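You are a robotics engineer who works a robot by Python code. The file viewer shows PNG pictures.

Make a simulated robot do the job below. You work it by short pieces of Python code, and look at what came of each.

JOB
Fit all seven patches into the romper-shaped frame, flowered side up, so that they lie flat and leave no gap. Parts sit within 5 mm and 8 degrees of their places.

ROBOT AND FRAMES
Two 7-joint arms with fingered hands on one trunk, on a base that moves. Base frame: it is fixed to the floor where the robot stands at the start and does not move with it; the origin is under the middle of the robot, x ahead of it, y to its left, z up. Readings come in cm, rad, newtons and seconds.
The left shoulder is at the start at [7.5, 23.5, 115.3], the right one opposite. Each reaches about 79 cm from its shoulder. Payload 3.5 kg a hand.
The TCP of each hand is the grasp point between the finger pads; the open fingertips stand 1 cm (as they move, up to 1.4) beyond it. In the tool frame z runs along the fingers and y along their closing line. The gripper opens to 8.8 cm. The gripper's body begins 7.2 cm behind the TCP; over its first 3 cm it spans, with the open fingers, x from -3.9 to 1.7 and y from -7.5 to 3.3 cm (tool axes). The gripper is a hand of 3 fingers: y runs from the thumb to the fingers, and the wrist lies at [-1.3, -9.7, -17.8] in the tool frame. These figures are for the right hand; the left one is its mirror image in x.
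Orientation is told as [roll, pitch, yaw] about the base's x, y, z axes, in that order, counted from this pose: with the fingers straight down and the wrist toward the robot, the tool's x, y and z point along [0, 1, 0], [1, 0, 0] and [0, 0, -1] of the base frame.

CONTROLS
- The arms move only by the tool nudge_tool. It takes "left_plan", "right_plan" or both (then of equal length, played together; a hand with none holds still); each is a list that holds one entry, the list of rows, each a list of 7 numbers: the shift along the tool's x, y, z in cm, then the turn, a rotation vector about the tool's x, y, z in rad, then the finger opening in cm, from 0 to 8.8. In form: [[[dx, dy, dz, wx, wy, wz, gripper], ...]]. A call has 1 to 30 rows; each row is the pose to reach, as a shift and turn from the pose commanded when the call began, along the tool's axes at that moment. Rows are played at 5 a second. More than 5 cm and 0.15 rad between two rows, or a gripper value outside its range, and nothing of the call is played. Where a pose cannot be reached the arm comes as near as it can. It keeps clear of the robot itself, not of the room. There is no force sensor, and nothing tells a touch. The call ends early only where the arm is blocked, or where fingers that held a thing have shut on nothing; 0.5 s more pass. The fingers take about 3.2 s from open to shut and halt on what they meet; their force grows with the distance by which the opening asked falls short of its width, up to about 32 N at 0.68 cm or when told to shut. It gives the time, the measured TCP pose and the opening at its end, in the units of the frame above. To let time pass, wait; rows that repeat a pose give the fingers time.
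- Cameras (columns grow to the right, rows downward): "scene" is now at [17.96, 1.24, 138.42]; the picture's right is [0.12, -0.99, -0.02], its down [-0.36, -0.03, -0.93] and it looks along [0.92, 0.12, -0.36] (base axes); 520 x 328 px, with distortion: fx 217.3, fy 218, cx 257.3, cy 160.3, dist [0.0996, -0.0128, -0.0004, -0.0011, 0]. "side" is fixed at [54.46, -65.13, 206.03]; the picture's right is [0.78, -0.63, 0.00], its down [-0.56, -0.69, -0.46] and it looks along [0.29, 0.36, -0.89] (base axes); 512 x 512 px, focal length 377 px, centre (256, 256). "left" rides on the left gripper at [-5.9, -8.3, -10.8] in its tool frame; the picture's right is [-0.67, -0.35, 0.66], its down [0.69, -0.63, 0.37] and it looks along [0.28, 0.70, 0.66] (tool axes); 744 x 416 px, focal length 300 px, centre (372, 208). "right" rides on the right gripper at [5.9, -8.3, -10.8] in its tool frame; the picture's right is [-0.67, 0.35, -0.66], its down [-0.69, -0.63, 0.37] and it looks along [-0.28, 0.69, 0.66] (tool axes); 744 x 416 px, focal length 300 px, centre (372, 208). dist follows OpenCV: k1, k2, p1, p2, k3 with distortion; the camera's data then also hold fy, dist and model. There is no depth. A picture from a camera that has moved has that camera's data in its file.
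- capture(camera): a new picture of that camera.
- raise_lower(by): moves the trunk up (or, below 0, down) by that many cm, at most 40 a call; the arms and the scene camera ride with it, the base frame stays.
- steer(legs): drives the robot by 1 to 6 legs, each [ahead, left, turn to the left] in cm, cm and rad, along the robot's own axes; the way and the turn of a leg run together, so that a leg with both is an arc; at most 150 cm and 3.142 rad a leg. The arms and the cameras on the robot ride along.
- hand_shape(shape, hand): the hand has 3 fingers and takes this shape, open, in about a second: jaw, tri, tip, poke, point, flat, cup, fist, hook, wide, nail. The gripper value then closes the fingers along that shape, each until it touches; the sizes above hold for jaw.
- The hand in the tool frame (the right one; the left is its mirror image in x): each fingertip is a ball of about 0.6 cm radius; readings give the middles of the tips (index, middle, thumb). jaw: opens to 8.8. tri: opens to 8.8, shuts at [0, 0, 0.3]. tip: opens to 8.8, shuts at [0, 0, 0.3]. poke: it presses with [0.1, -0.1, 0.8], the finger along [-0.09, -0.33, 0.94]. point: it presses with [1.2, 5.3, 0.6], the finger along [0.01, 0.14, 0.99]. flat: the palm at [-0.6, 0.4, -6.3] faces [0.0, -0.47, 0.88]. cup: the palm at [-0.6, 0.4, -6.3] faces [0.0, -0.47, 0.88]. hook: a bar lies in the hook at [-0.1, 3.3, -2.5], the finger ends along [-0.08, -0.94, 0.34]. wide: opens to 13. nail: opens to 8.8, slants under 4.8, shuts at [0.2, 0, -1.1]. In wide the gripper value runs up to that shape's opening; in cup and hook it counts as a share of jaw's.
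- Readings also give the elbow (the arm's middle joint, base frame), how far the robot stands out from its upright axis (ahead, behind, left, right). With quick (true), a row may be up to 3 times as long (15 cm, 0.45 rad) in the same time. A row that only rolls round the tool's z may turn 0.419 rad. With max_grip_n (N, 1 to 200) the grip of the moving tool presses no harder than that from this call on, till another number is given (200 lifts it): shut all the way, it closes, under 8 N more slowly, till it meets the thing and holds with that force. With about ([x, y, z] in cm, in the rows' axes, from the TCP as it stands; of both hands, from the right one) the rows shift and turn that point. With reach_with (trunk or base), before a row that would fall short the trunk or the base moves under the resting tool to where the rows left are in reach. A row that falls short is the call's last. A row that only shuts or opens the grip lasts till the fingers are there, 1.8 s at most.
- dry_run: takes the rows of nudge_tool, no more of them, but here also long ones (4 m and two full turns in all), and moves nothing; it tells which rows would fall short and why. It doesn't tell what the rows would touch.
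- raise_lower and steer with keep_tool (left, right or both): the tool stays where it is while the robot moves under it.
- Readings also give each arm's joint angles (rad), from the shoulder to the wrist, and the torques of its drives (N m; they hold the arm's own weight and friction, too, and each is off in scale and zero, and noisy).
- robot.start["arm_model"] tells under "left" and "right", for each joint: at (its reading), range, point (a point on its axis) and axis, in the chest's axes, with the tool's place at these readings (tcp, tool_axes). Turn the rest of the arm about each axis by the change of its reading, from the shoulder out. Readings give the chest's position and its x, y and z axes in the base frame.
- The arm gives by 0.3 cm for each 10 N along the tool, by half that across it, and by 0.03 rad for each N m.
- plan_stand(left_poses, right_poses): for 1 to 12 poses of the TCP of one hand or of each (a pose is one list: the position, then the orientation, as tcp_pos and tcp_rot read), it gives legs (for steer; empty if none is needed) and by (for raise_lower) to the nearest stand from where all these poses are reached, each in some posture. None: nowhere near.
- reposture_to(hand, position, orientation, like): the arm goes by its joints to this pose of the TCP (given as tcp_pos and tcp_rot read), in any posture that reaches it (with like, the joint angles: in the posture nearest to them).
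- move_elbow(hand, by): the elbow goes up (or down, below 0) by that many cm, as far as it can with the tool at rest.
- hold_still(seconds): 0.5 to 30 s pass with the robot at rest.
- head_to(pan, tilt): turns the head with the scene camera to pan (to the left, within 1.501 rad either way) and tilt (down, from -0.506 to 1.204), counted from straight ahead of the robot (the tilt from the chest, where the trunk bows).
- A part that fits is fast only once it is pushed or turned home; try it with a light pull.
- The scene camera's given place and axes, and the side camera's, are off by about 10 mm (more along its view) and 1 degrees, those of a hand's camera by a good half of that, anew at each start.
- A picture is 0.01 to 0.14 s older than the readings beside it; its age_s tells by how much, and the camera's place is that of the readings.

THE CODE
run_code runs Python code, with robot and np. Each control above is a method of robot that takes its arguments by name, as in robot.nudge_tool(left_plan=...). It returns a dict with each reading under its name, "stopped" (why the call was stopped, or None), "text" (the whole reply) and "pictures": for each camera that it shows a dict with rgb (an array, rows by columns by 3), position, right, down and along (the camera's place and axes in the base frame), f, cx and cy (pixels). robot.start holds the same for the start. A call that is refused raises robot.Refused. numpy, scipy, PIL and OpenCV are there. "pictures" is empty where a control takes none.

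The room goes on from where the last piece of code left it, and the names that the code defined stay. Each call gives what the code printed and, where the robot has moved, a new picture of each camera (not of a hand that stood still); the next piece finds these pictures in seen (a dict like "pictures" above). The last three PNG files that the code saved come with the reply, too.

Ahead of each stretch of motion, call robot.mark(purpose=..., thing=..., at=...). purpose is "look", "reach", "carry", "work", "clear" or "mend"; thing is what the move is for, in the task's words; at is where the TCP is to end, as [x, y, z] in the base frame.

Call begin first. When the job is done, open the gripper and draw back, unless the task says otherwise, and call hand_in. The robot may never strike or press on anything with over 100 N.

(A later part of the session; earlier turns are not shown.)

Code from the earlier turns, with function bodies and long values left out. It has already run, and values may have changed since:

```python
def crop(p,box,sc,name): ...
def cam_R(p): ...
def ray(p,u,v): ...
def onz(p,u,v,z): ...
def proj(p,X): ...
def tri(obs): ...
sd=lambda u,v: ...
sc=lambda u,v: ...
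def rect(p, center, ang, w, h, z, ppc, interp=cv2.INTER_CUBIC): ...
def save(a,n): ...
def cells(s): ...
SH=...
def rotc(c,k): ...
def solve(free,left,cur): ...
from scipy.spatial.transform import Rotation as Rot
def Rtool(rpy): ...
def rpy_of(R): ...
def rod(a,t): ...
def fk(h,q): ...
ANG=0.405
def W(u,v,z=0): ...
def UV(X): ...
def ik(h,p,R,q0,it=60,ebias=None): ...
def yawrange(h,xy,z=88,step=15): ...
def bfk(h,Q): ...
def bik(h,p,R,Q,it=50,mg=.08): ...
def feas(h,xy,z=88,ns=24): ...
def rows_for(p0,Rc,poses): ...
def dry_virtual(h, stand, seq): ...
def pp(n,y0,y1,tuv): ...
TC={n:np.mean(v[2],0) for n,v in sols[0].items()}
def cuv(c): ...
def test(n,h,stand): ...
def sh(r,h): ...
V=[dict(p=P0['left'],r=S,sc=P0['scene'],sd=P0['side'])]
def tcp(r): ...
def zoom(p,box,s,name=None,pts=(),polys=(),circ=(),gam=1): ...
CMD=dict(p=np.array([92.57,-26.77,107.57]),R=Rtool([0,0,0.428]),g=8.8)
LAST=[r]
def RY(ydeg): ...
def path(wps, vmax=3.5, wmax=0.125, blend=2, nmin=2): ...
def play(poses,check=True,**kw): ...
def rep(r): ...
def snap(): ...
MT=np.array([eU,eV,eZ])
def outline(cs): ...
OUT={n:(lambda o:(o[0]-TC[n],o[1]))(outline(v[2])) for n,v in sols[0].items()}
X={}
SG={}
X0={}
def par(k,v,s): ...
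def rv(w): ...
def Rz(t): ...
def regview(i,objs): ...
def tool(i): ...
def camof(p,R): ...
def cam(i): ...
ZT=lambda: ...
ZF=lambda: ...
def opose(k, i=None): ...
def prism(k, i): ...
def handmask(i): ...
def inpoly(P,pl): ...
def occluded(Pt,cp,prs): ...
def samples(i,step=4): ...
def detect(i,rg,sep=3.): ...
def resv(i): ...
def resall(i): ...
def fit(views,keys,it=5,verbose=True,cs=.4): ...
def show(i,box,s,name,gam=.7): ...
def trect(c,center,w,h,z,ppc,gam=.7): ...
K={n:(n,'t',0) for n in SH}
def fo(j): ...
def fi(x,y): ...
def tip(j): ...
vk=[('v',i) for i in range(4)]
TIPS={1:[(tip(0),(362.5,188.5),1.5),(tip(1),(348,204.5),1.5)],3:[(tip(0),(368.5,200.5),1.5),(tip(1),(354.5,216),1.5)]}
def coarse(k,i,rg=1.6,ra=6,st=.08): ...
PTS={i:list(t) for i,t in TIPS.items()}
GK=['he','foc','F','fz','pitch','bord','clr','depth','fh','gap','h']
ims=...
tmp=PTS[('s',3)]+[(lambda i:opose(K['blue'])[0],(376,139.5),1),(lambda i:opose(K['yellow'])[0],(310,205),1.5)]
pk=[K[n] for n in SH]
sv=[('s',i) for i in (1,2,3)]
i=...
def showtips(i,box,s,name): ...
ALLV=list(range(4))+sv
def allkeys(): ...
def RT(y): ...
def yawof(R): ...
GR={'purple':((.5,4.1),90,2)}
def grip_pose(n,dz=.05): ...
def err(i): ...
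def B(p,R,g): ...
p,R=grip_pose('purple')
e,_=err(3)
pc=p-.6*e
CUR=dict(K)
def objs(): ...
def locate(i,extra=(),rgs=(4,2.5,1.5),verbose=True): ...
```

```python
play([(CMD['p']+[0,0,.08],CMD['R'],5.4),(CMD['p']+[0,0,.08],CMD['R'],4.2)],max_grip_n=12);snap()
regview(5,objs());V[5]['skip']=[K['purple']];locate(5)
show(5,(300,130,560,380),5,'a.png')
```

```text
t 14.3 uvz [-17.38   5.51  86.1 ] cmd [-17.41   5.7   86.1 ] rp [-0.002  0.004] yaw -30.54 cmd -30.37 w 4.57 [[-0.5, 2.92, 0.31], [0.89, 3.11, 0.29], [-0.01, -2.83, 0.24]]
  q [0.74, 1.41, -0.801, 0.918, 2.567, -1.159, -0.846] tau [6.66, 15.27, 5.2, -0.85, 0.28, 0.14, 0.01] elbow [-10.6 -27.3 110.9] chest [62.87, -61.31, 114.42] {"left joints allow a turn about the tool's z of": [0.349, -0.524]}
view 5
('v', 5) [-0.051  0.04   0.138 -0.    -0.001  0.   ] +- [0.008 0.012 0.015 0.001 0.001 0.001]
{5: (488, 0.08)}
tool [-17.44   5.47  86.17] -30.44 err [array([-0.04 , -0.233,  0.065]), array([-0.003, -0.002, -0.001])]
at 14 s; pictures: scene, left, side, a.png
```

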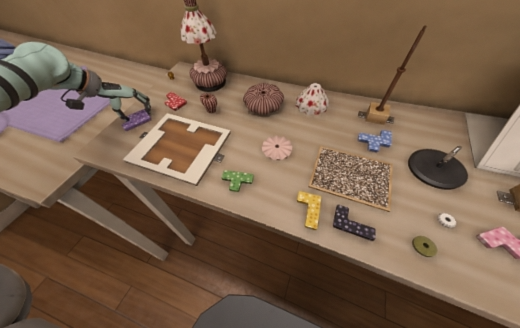

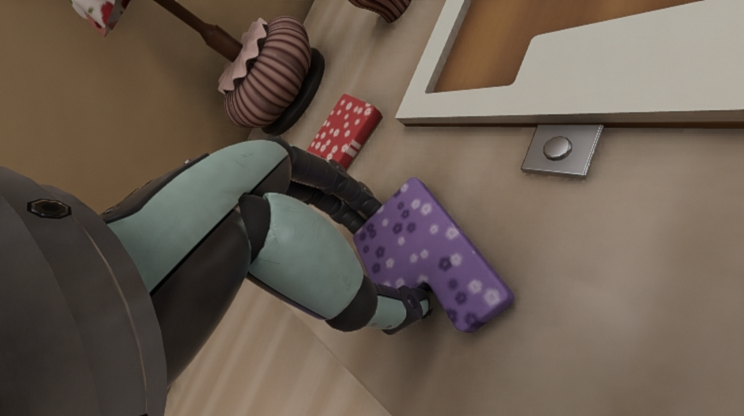

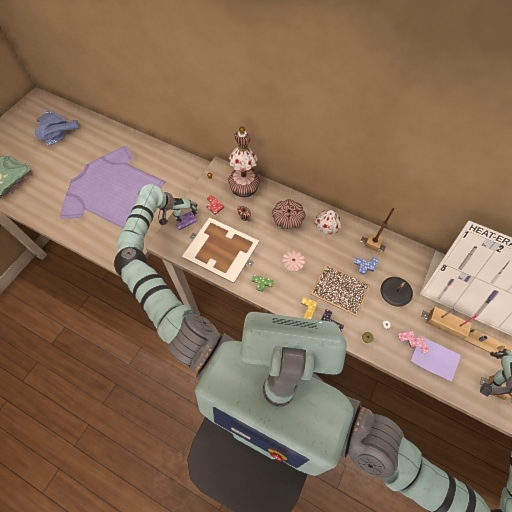

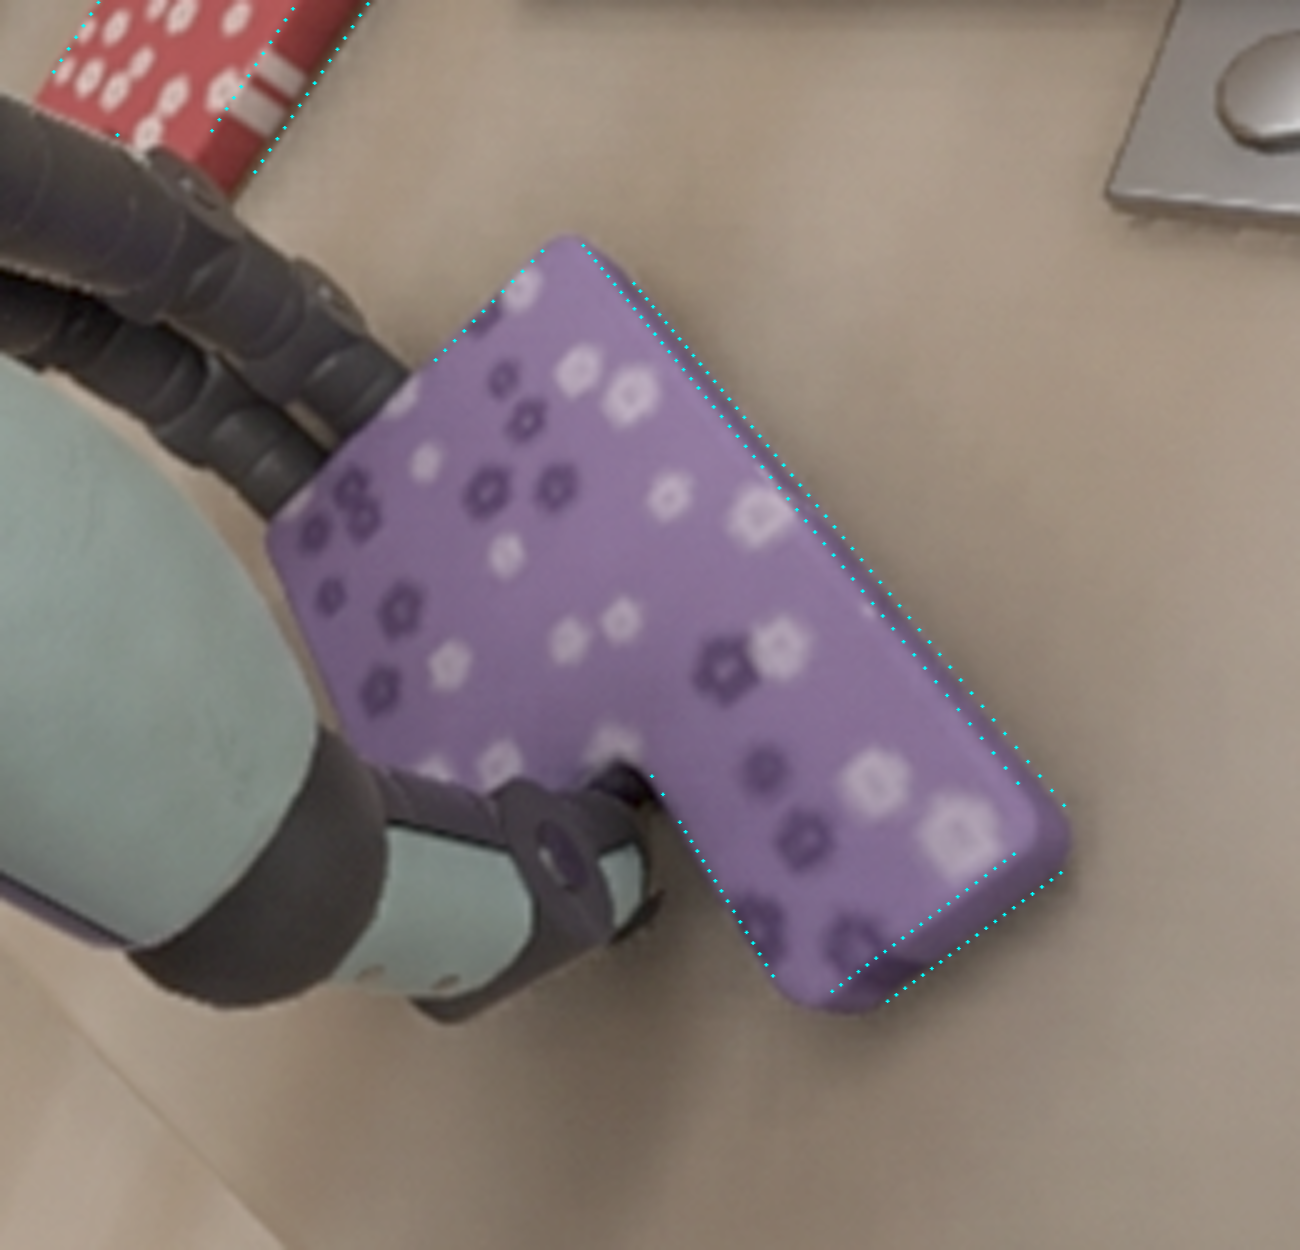

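```python
DD=np.diag([-1,1,-1.])
def mkheld(n,i,src=None):
    p,R=opose(src or CUR[n],i);tp,tR=tool(i);k=(n,'h',i);M=DD@tR.T@R;y=np.arctan2(M[1,0],M[0,0]);w=Rot.from_matrix(M@Rz(y).T).as_rotvec()
    par(k,[*(tR.T@(p-tp)),w[0],w[1],y],[.3,.3,.1,.03,.03,.1]);CUR[n]=k;return k
def target(n):
    F=X['F'];return np.array([F[0],F[1],ZF()+X['h'][0]])+Rz(F[2])@np.r_[(TC[n]-[3,2.5])*X['pitch'],0],Rz(F[2])
def place_pose(n,i,off=(0,0),level=False):
    p,R=opose(CUR[n],i);tp,tR=tool(i);pt,Rt=target(n);Rn=Rt@R.T@tR
    if not level:Rn=RT(yawof(Rn))
    return pt+[*off,0]-Rn@tR.T@(p-tp),Rn
def perr(n,i):
    p,R=opose(CUR[n],i);pt,Rt=target(n);print(n,'off',(p-pt).round(3),'rot deg',np.degrees(Rot.from_matrix(R@Rt.T).as_rotvec()).round(2),'bottom over rim',(prism(CUR[n],i)[1][:,2]-X['fz']).round(2))
mkheld('purple',5)
p1,R1=place_pose('purple',5);print(p1,np.degrees(yawof(R1)))
p0=UV(CMD['p']);Ra=MT@CMD['R'];g=CMD['g']
robot.mark(purpose='carry',thing='purple patch',at=[float(x) for x in W(*(p1+[0,0,.45]))])
play(path([B(p0+[0,0,3.5],Ra,g),B(p1+[0,0,3.5],R1,g),B(p1+[0,0,1.4],R1,g)],vmax=2.2,blend=1.5));snap()
def heldview(n):
    i=len(V)-1;regview(i,[]);k=mkheld(n,i);V[i]['objs']=objs();locate(i,[k]);perr(n,i);return i
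i=heldview('purple');show(i,(280,0,744,416),3,'a.png')
```

```text
[-5.38657966  3.78577158 86.56768818] 89.75144329562985
clock: 18.8
left_tcp_pos: [86.92, -0.05, 88.42]
left_tcp_rot: [-0.002, -0.001, 1.975]
left_width: 3.67
left_shape: jaw
left_fingertips: [[-0.54, 2.51, 0.34], [0.92, 2.63, 0.29], [0.02, -2.43, 0.36]]
left_joint angles: [1.115, 1.375, -1.169, 1.726, 1.698, -2.075, 2.902]
left_joint torques: [7.47, 8.72, 6.21, 0.09, -0.24, -0.29, -0.08]
left_elbow: [61.73, -7.5, 113.95]
right_tcp_pos: [111.92, -89.72, 108.72]
right_tcp_rot: [0.0, 0.003, 0.426]
right_width: 8.76
right_shape: jaw
right_fingertips: [[0.56, 4.85, 0.21], [-0.93, 5.02, 0.19], [-0.07, -5.04, 0.12]]
right_joint angles: [-0.368, 1.361, 1.061, 2.149, 2.11, -1.829, 0.904]
right_joint torques: [2.01, 8.93, 5.28, -0.35, -0.19, 0.2, 0.08]
right_elbow: [84.71, -110.68, 111.56]
left joints allow a turn about the tool's z of: [1.571, 0.0]
trunk travel left (down, up): [-22.2, 23.3]
robot x, y, heading: [61.18, -62.6, 0.427]
stands out: [56.2, 25.8, 56.5, 59.8]
chest position: [62.93, -61.34, 114.41]
chest axes: [[0.9004, 0.4099, -0.1461], [-0.4143, 0.9101, 0.0001], [0.133, 0.0604, 0.9893]]
head pan, tilt: [0.351, 0.799]
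stopped in row 21 (left hand): the held thing left the tool; the commanded pose is now the measured one
Traceback (most recent call last):
  File "code26", line 18, in <module>
    play(path([B(p0+[0,0,3.5],Ra,g),B(p1+[0,0,3.5],R1,g),B(p1+[0,0,1.4],R1,g)],vmax=2.2,blend=1.5));snap()
    ~~~~^^^^^^^^^^^^^^^^^^^^^^^^^^^^^^^^^^^^^^^^^^^^^^^^^^^^^^^^^^^^^^^^^^^^^^^^^^^^^^^^^^^^^^^^^^^
  File "code15", line 27, in play
    if r['stopped']: print(r['text']);raise RuntimeError('stopped')
                                      ^^^^^^^^^^^^^^^^^^^^^^^^^^^^^
RuntimeError: stopped
at 19 s; pictures: scene, left, side
```

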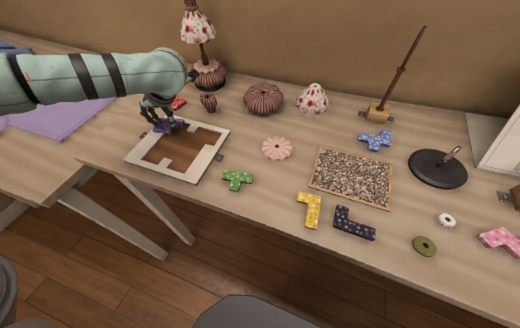

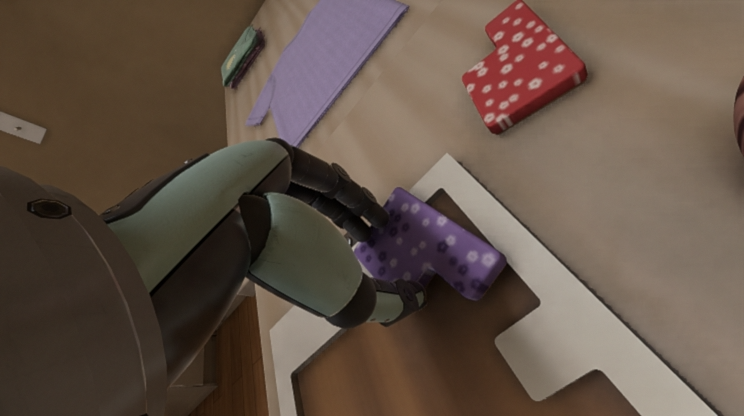

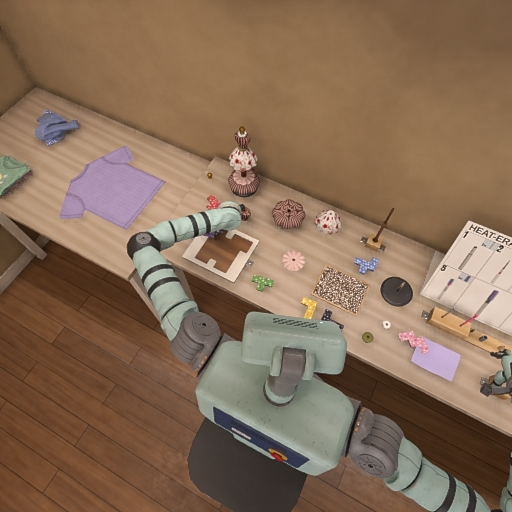

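```python
r=LAST[0];CMD.update(p=np.array(r['left_tcp_pos']),R=Rtool(r['left_tcp_rot']))
v=snap();i=len(V)-1
zoom(v['p'],(320,140,560,350),6,'a.png',gam=.5)
zoom(v['sc'],(125,85,215,160),14,'b.png',gam=.6)
zoom(v['sd'],(185,205,265,275),12,'c.png',gam=.6);
```

```text
view 6
at 19 s; pictures: a.png, b.png, c.png
```

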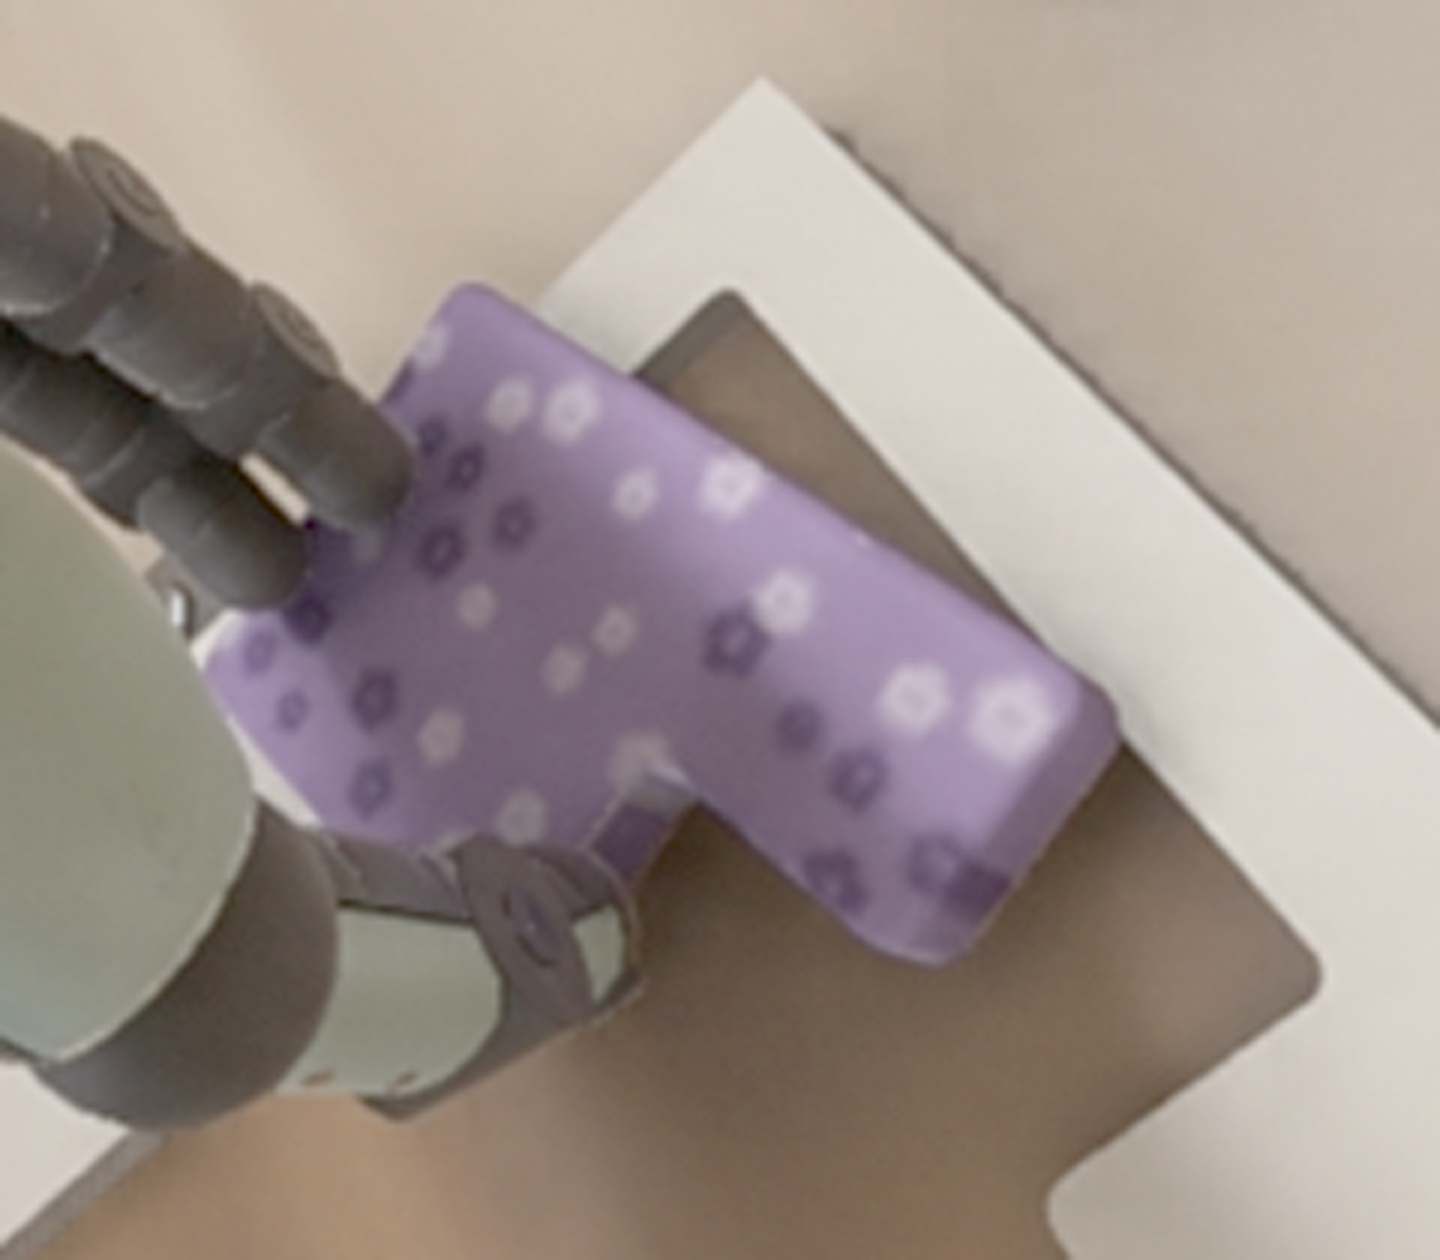

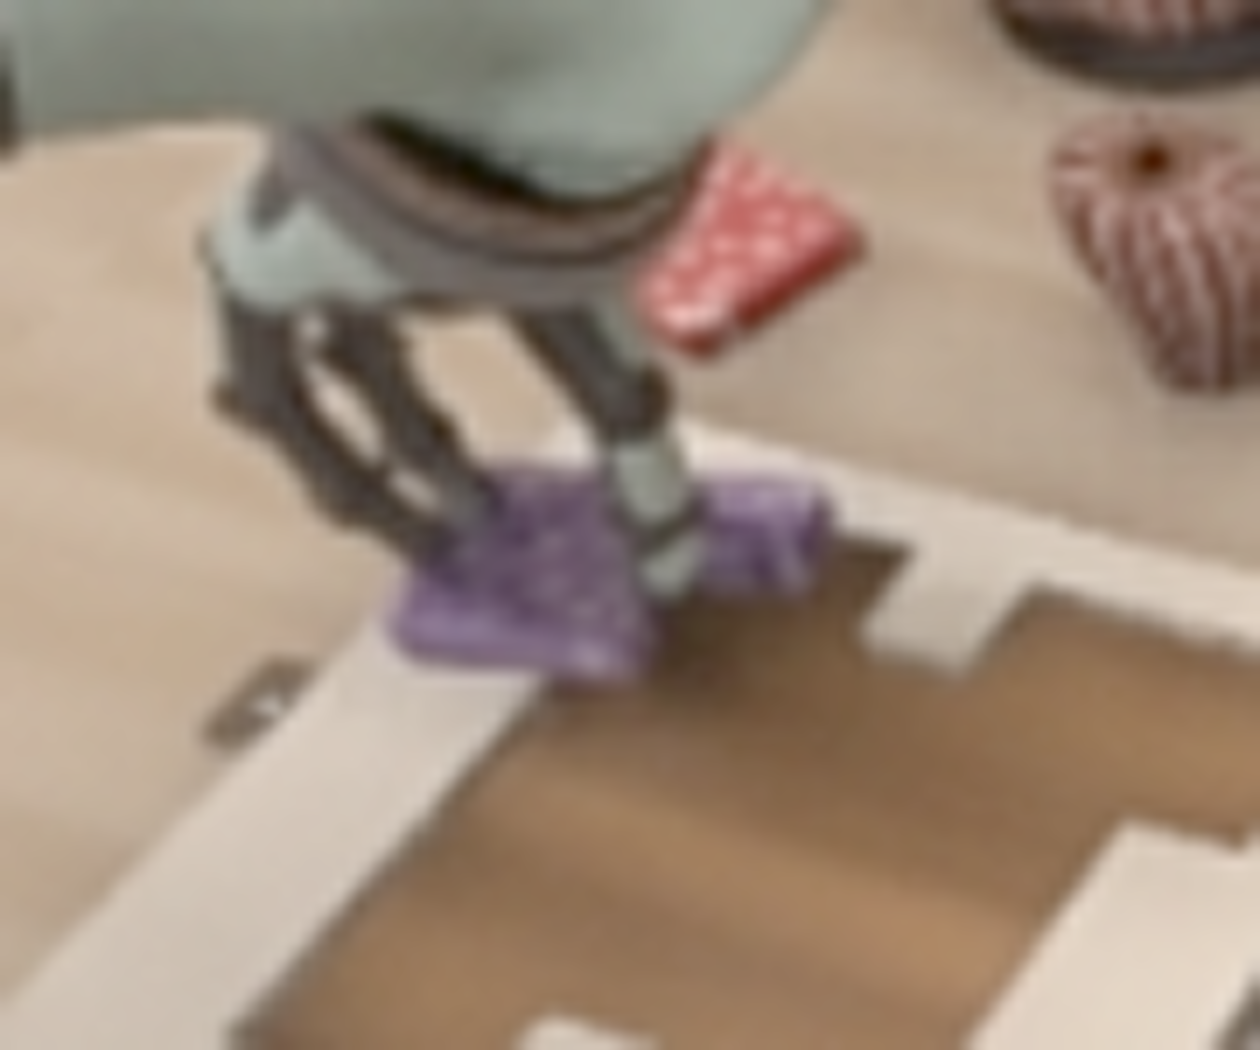

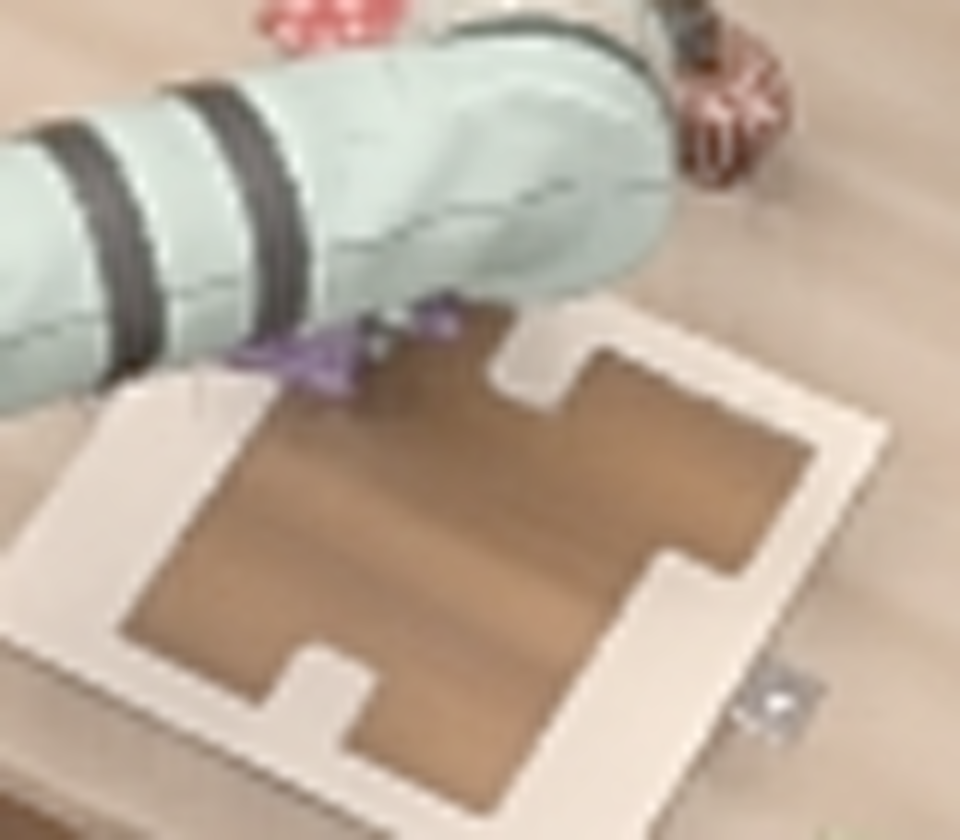

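```python
regview(6,[]);k=('purple','x',6);par(k,[-5.5,4.5,87.15,0,0,.25],[2,2,1,.3,.3,.5]);CUR['purple']=k;V[6]['objs']=objs();V[6]['skip']=[k]
def pc_(k,x,y): return lambda i:(lambda j:prism(k,i)[0][j])(int(np.argmin(np.linalg.norm(OUT[k[0]][0]+TC[k[0]]-[x,y],axis=1))))
PTS[6]=[(pc_(k,-.5,5.5),(398,185),1),(pc_(k,2.5,5.5),(502,252),1),(pc_(k,2.5,4.5),(471,298),1),(pc_(k,1.5,4.5),(427,267),1),(pc_(k,-.5,3.5),(352,250.5),1)]
fit([6],[k]);del PTS[6];V[6]['skip']=[]
locate(6,[k],rgs=(4,3,2,1.5));perr('purple',6)
fit(ALLV,allkeys(),it=3,verbose=False);print({k:X[k].round(3) for k in GK},ZT());perr('purple',6);print(tool(6)[0])
p,R=opose(k);print('tips in piece frame',[(R.T@(tip(j)(6)-p)+[*((TC['purple']-[.5,4])*2.6),0]).round(2) for j in range(3)])
show(6,(280,0,744,416),3,'a.png',gam=.5)
```

```text
('purple', 'x', 6) [-5.733  4.616 87.145 -0.016 -0.004  0.268] +- [0.103 0.055 0.165 0.022 0.022 0.007]
{}
('v', 6) [-0.113 -0.182  0.057 -0.001 -0.001  0.   ] +- [0.005 0.003 0.006 0.    0.001 0.   ]
('purple', 'x', 6) [-5.937  4.353 87.024  0.035  0.029  0.244] +- [0.043 0.023 0.076 0.021 0.01  0.006]
{6: (369, 0.1)}
tool [-5.5   3.49 88.47] 89.98 err [array([-0.179, -0.238,  0.053]), array([-0.001, -0.001,  0.   ])]
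purple off [-1.343 -0.789  0.47 ] rot deg [ 2.2   1.41 14.17] bottom over rim [-0.17 -0.27 -0.17 -0.22 -0.12  0.03]
{'he': array([ 0.345, -0.253, -0.536,  0.016, -0.002, -0.012]), 'foc': array([-0.028, -0.507, -0.492]), 'F': array([ 1.099, -0.249, -0.004]), 'fz': array([86.061]), 'pitch': array([2.601]), 'bord': array([1.622]), 'clr': array([0.042]), 'depth': array([0.593]), 'fh': array([0.999]), 'gap': array([0.089]), 'h': array([0.991])} 85.06272329000205
purple off [-1.347 -0.789  0.468] rot deg [ 1.99  1.32 14.27] bottom over rim [-0.17 -0.26 -0.16 -0.21 -0.12  0.02]
[-5.42212876  3.63888625 88.43876297]
tips in piece frame [array([-1.23,  1.83,  1.13]), array([-1.7 ,  0.44,  1.22]), array([3.43, 0.08, 1.26])]
at 19 s; pictures: a.png
```

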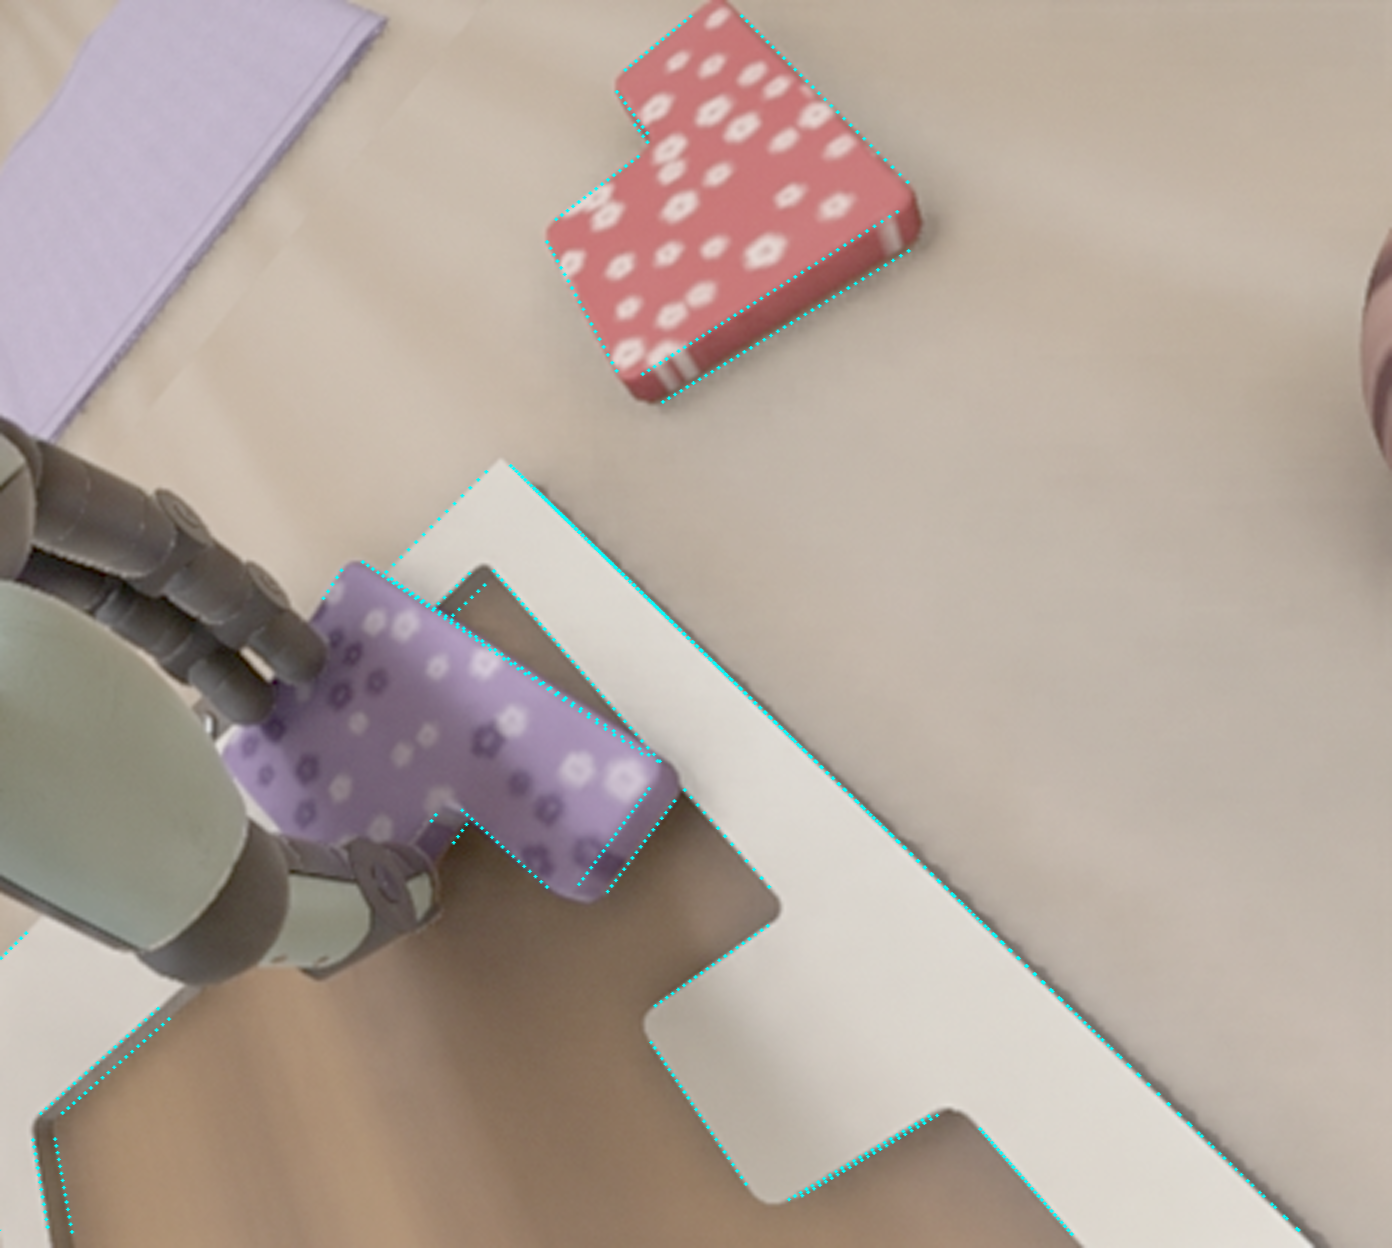

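```python
for i in (4,5):
    p,R=opose(K['purple']);print(i,'tips in piece frame',[(R.T@(tip(j)(i)-p)+[*((TC['purple']-[.5,4])*2.6),0]).round(2) for j in range(3)],tool(i)[0][2]-ZT())
save(np.hstack([showtips(i,(320,170,460,360),4,None) for i in (4,5,6)]),'a.png')
for i in (4,5,6):V[i]['sck']=('sc',0);V[i]['scobjs']=V[i]['objs']
save(np.hstack([showtips(('s',i),(105,85,165,140),12,None) for i in (4,5)]),'b.png')
X0[k][2:5]=[X['fz'][0]+X['h'][0],0,0];SG[k][2:5]=[.01,.005,.005];locate(6,[k],rgs=(3,2,1.5));perr('purple',6)
show(6,(320,140,560,350),5,'c.png',gam=.5)
for y in (95,100,104):
    print(y,sh(robot.dry_run(left_plan=[rows_for(CMD['p'],CMD['R'],[(W(-6.3,2.9,87),RY(y),6.5)])]),'left'))
```

```text
4 tips in piece frame [array([-3.75,  0.89, -0.27]), array([-3.84, -0.63, -0.35]), array([ 4.11,  0.23, -0.17])] 0.9839966927043378
5 tips in piece frame [array([-2.83,  0.78, -0.23]), array([-3.02, -0.61, -0.22]), array([ 2.92,  0.28, -0.15])] 1.0730977647789501
('v', 6) [-0.034 -0.035  0.023 -0.001 -0.     0.   ] +- [0.005 0.003 0.006 0.    0.001 0.   ]
('purple', 'x', 6) [-5.9    4.473 87.053  0.     0.004  0.252] +- [0.011 0.011 0.01  0.005 0.004 0.004]
{6: (374, 0.09)}
tool [-5.42  3.64 88.44] 89.97 err [array([-0.099, -0.092,  0.019]), array([-0.001, -0.001,  0.   ])]
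purple off [-1.297 -0.76   0.594] rot deg [ 0.05  0.21 14.64] bottom over rim [ 0.01 -0.01 -0.01 -0.01 -0.01  0.02]
95 ok
100 ok
104 ok
at 19 s; pictures: scene, side, a.png, b.png, c.png
```

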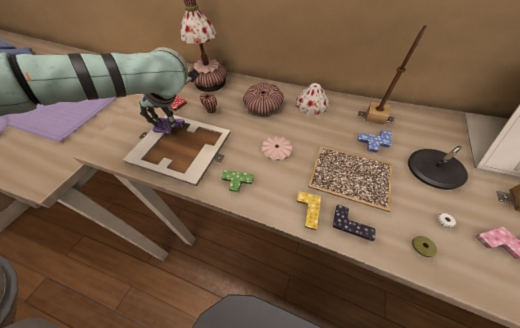

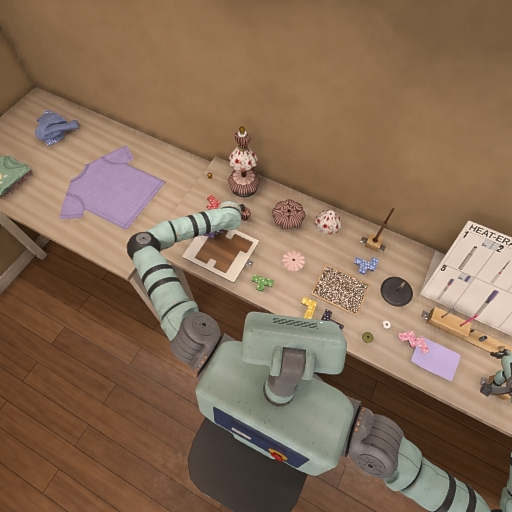

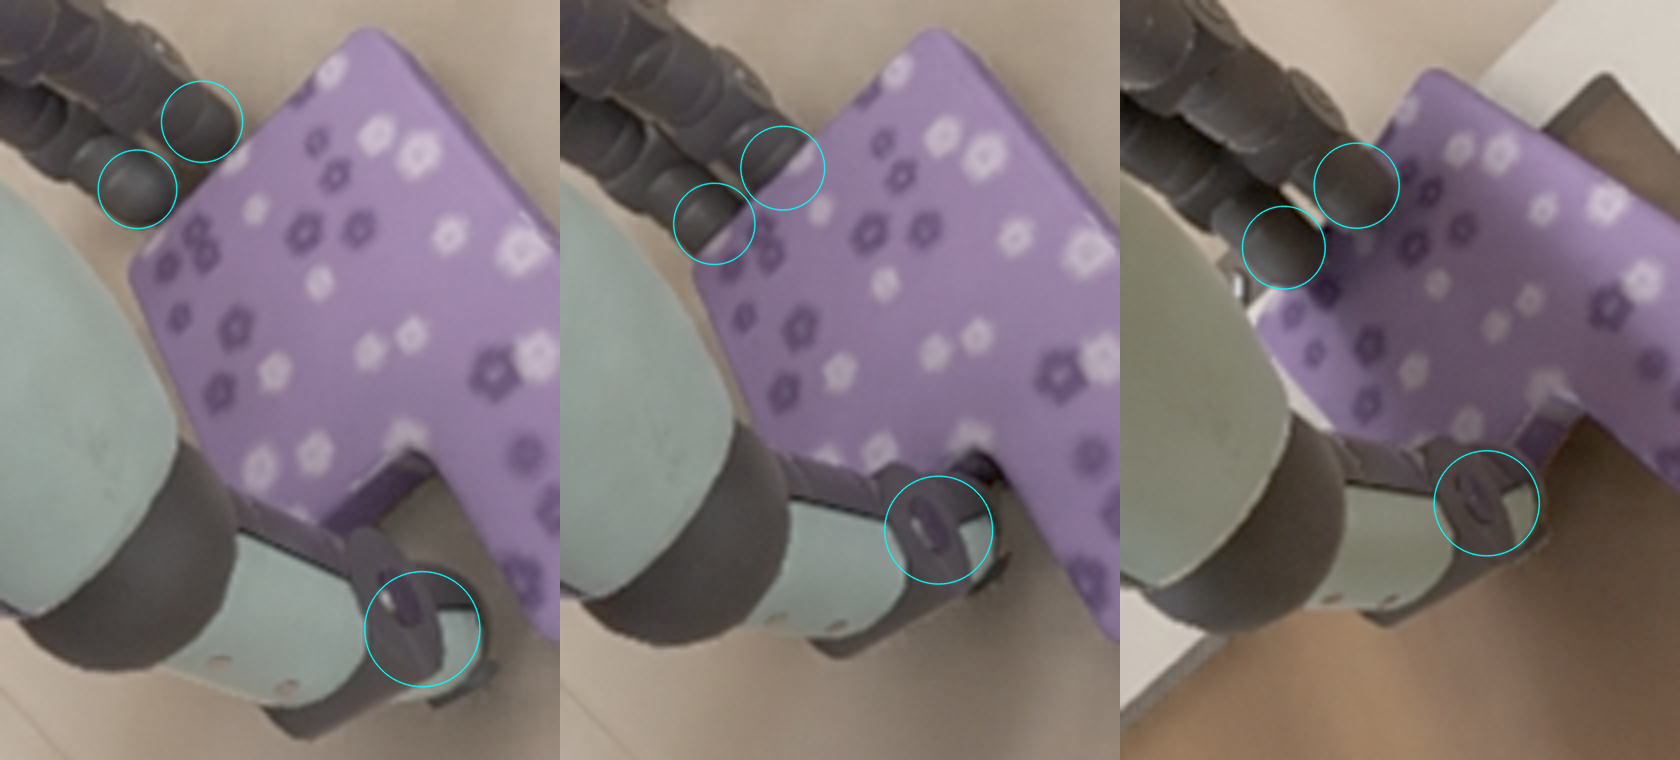

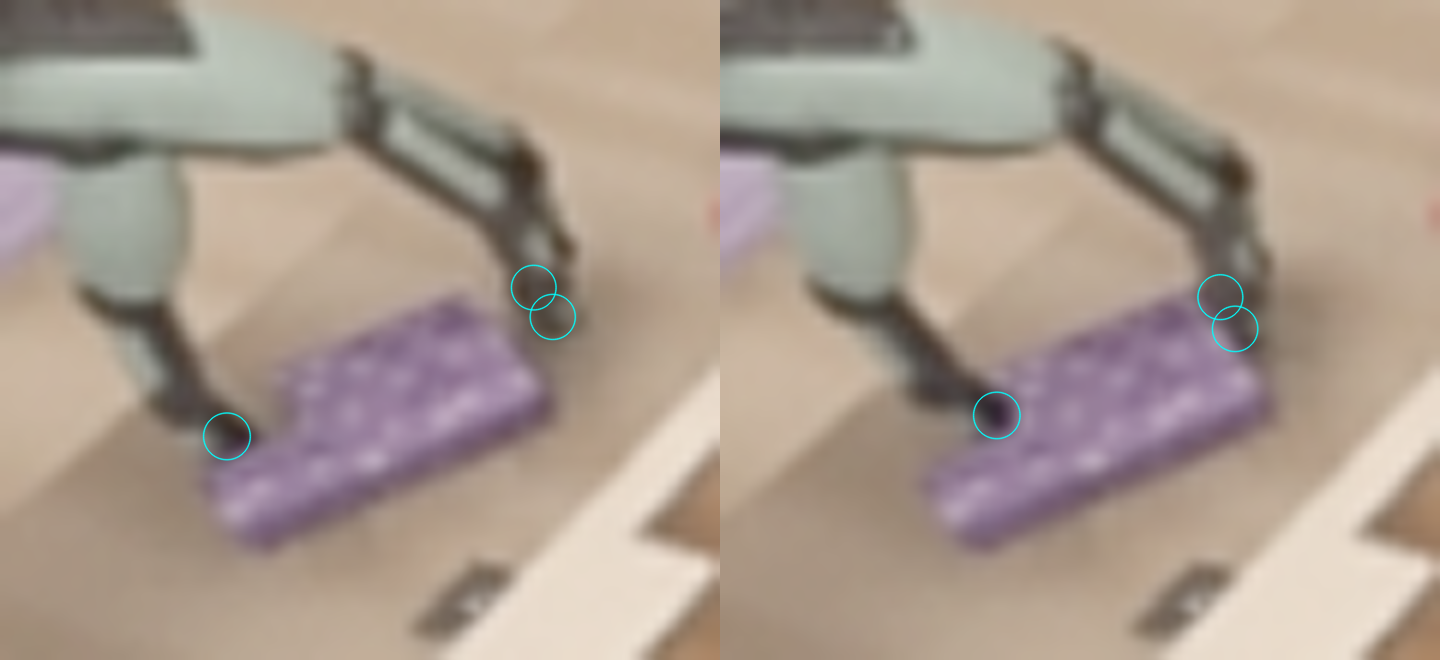

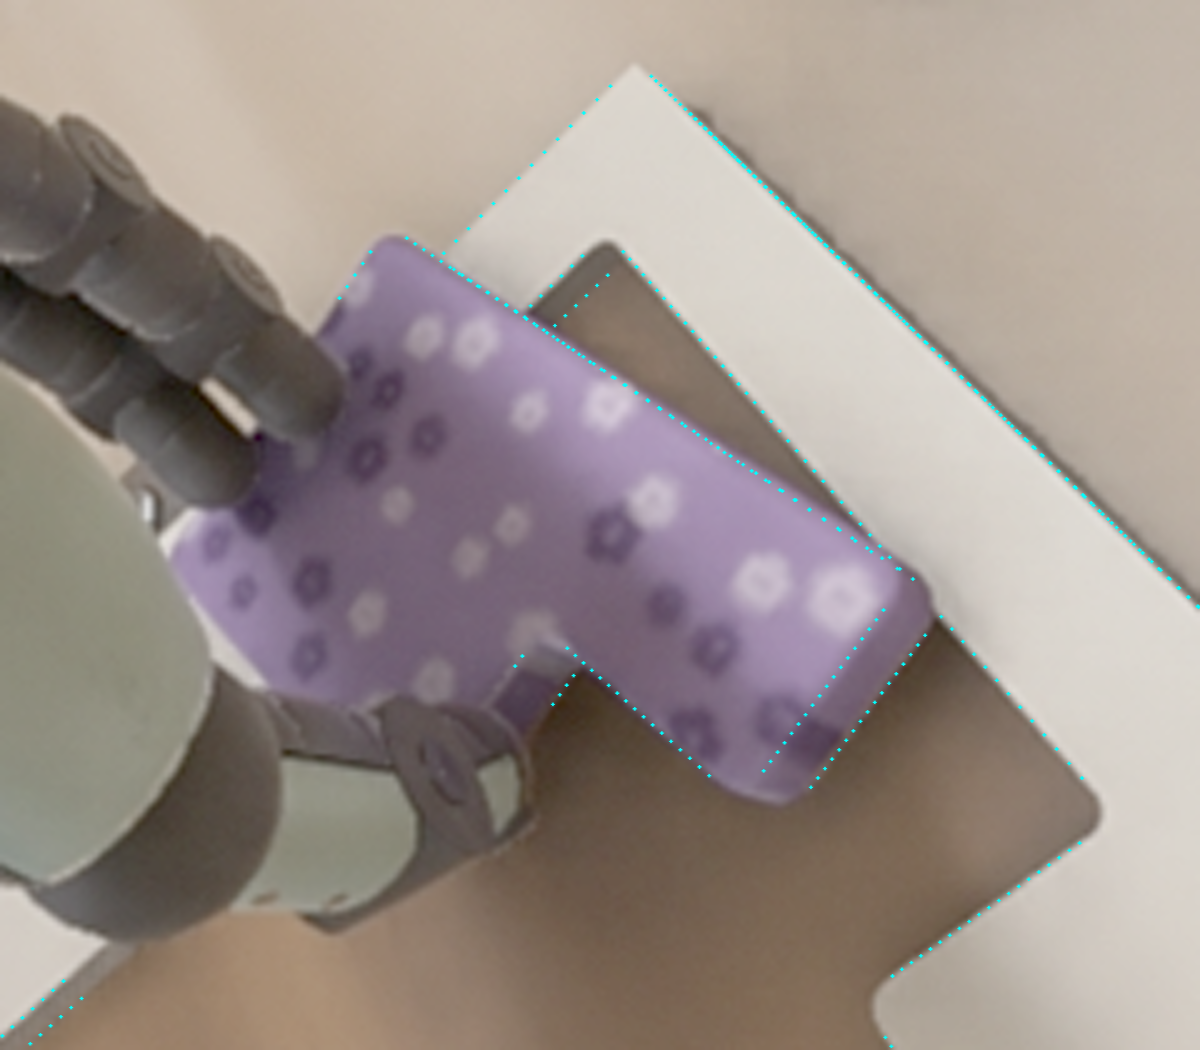

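```python
def grip_pose(n,dz=-.1):
    c,y,w=GR[n];p,R=opose(CUR[n]);Rt=RT(X[CUR[n]][-1]+np.radians(y))
    return p+R@np.r_[(np.array(c)-TC[n])*2.6,dz]-Rt[:,1]*.04,Rt
tp,tR=tool(6);CMD.update(p=W(*tp),R=MT.T@tR);V[6]['cmd']=dict(CMD)
p,R=grip_pose('purple');print(p,np.degrees(yawof(R)))
robot.mark(purpose='mend',thing='purple patch',at=[float(x) for x in W(*p)])
ps=path([B(p+[0,0,1.5],R,6.4),B(p,R,6.4)],vmax=.5,wmax=.05,blend=.3)
ps=[(a,b,6.4) for a,b,c in ps]
play(ps);snap();i=len(V)-1;regview(i,objs());locate(i,[CUR['purple']]);print('want',grip_pose('purple')[0].round(2))
def tipsin(n,i):
    p,R=opose(CUR[n],i);print('tips in piece frame',[(R.T@(tip(j)(i)-p)+[*((TC[n]-GR[n][0])*2.6),0]).round(2).tolist() for j in range(3)])
tipsin('purple',i);show(i,(300,100,600,380),4,'a.png',gam=.5)
```

```text
[-6.29261621  3.0295815  86.954342  ] 104.43287978570493
t 21.0 uvz [-6.23  2.99 87.05] cmd [-6.29  3.03 86.95] rp [-0.001 -0.003] yaw 104.51 cmd 104.43 w 6.46 [[-0.56, 3.71, 0.45], [0.9, 3.73, 0.31], [-0.03, -3.8, 0.34]]
  q [1.703, 1.304, -2.035, 1.613, 1.888, -1.707, 3.016] tau [7.95, 3.07, 4.27, -1.18, 0.09, -0.24, -0.01] elbow [ -4.8 -18.1 121.3] chest [62.95, -61.37, 114.37] {"left joints allow a turn about the tool's z of": [1.745, 0.0]}
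view 7
('v', 7) [-0.045  0.012 -0.045  0.    -0.001  0.   ] +- [0.004 0.002 0.004 0.    0.001 0.   ]
('purple', 'x', 6) [-5.868  4.483 87.057  0.     0.003  0.264] +- [0.008 0.005 0.01  0.004 0.004 0.002]
{7: (470, 0.16)}
tool [-6.25  2.97 87.05] 104.56 err [array([ 0.043, -0.057,  0.097]), array([0.001, 0.002, 0.002])]
want [-6.24  3.04 86.96]
tips in piece frame [[-3.69, 0.54, -0.46], [-3.72, -0.92, -0.32], [3.82, -0.07, -0.34]]
at 21 s; pictures: scene, left, side, a.png
```

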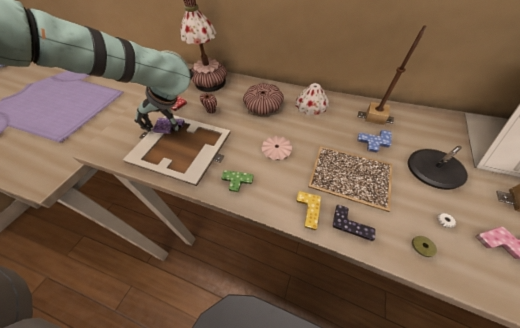

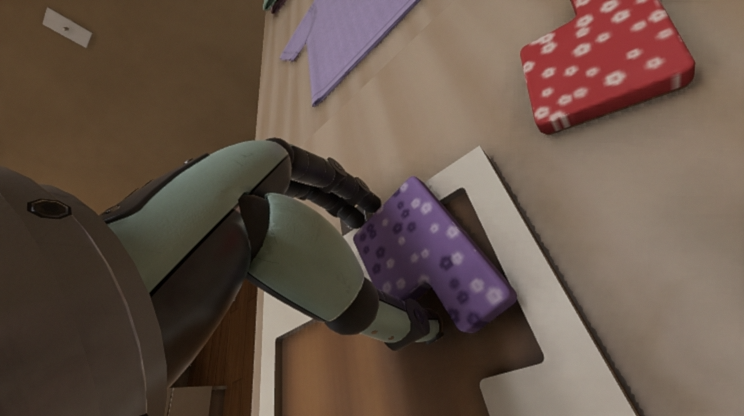

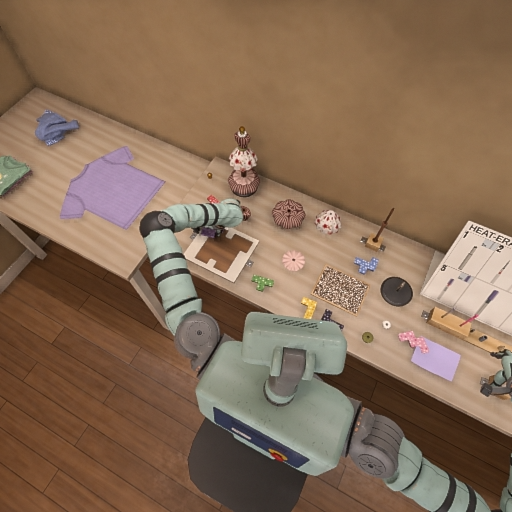

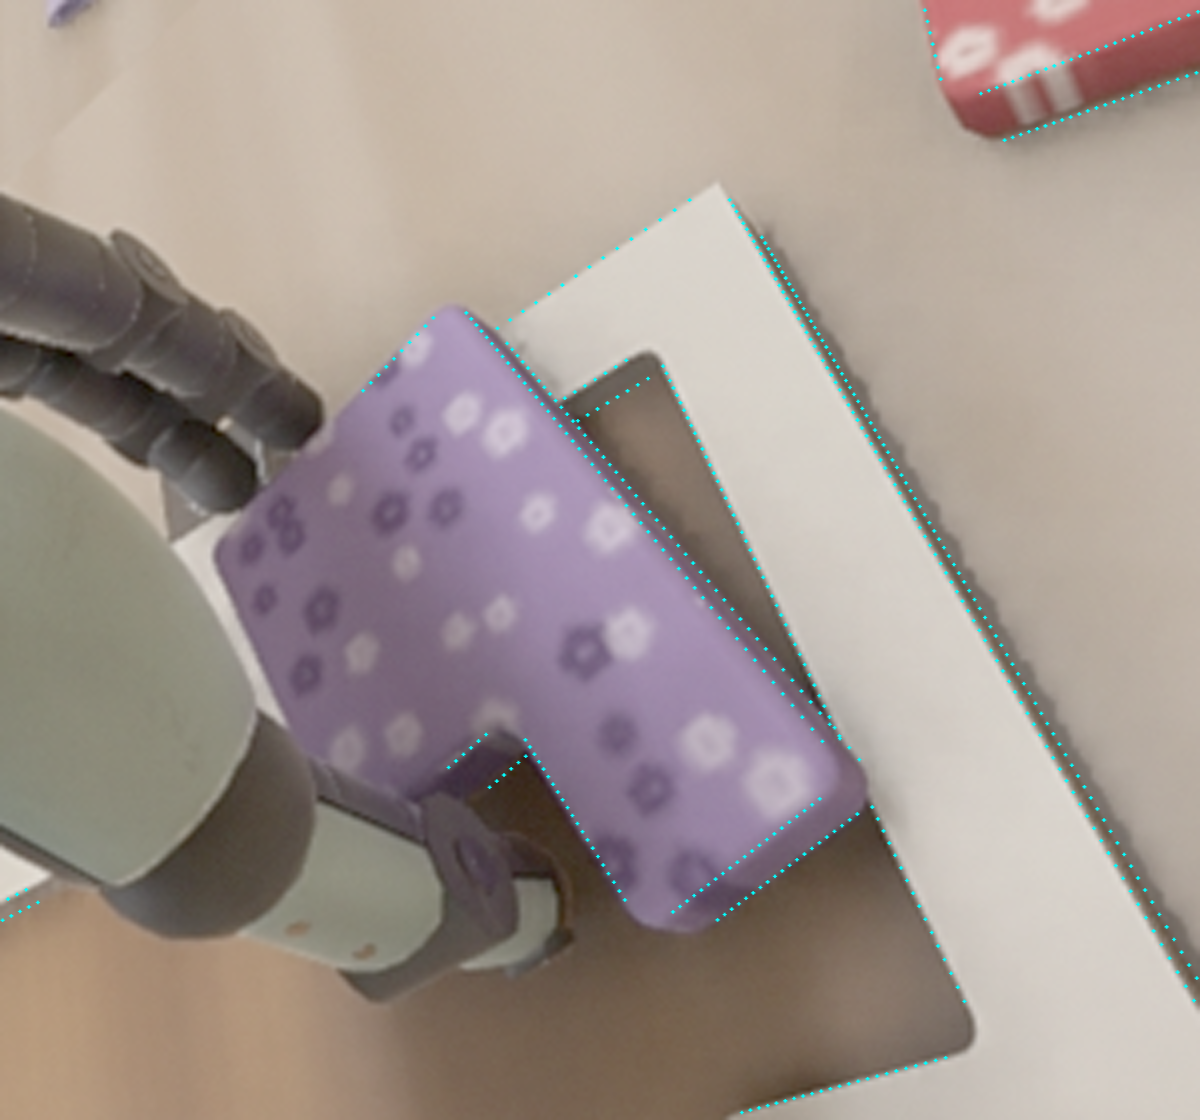

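```python
pn=CMD['p']+MT.T@[0,.05,-.13]
play([(pn,CMD['R'],5.6),(pn,CMD['R'],0),(pn,CMD['R'],0)],max_grip_n=6);snap()
i=heldview('purple');tipsin('purple',i);show(i,(300,100,600,380),4,'a.png',gam=.5)
```

```text
t 22.3 uvz [-6.1   3.08 87.12] cmd [-6.29  3.08 86.82] rp [-0.003 -0.008] yaw 104.45 cmd 104.43 w 4.78 [[-0.57, 3.1, 0.39], [0.89, 3.23, 0.24], [0.01, -2.9, 0.3]]
  q [1.702, 1.297, -2.035, 1.606, 1.888, -1.71, 3.018] tau [7.53, 2.87, 4.79, -0.52, 0.2, 0.7, -0.03] elbow [ -4.6 -18.  121.4] chest [62.91, -61.54, 114.45] {"left joints allow a turn about the tool's z of": [1.745, 0.0]}
view 8
Traceback (most recent call last):
  File "code31", line 4, in <module>
    i=heldview('purple');tipsin('purple',i);show(i,(300,100,600,380),4,'a.png',gam=.5)
      ^^^^^^^^
NameError: name 'heldview' is not defined
at 22 s; pictures: scene, left, side
```

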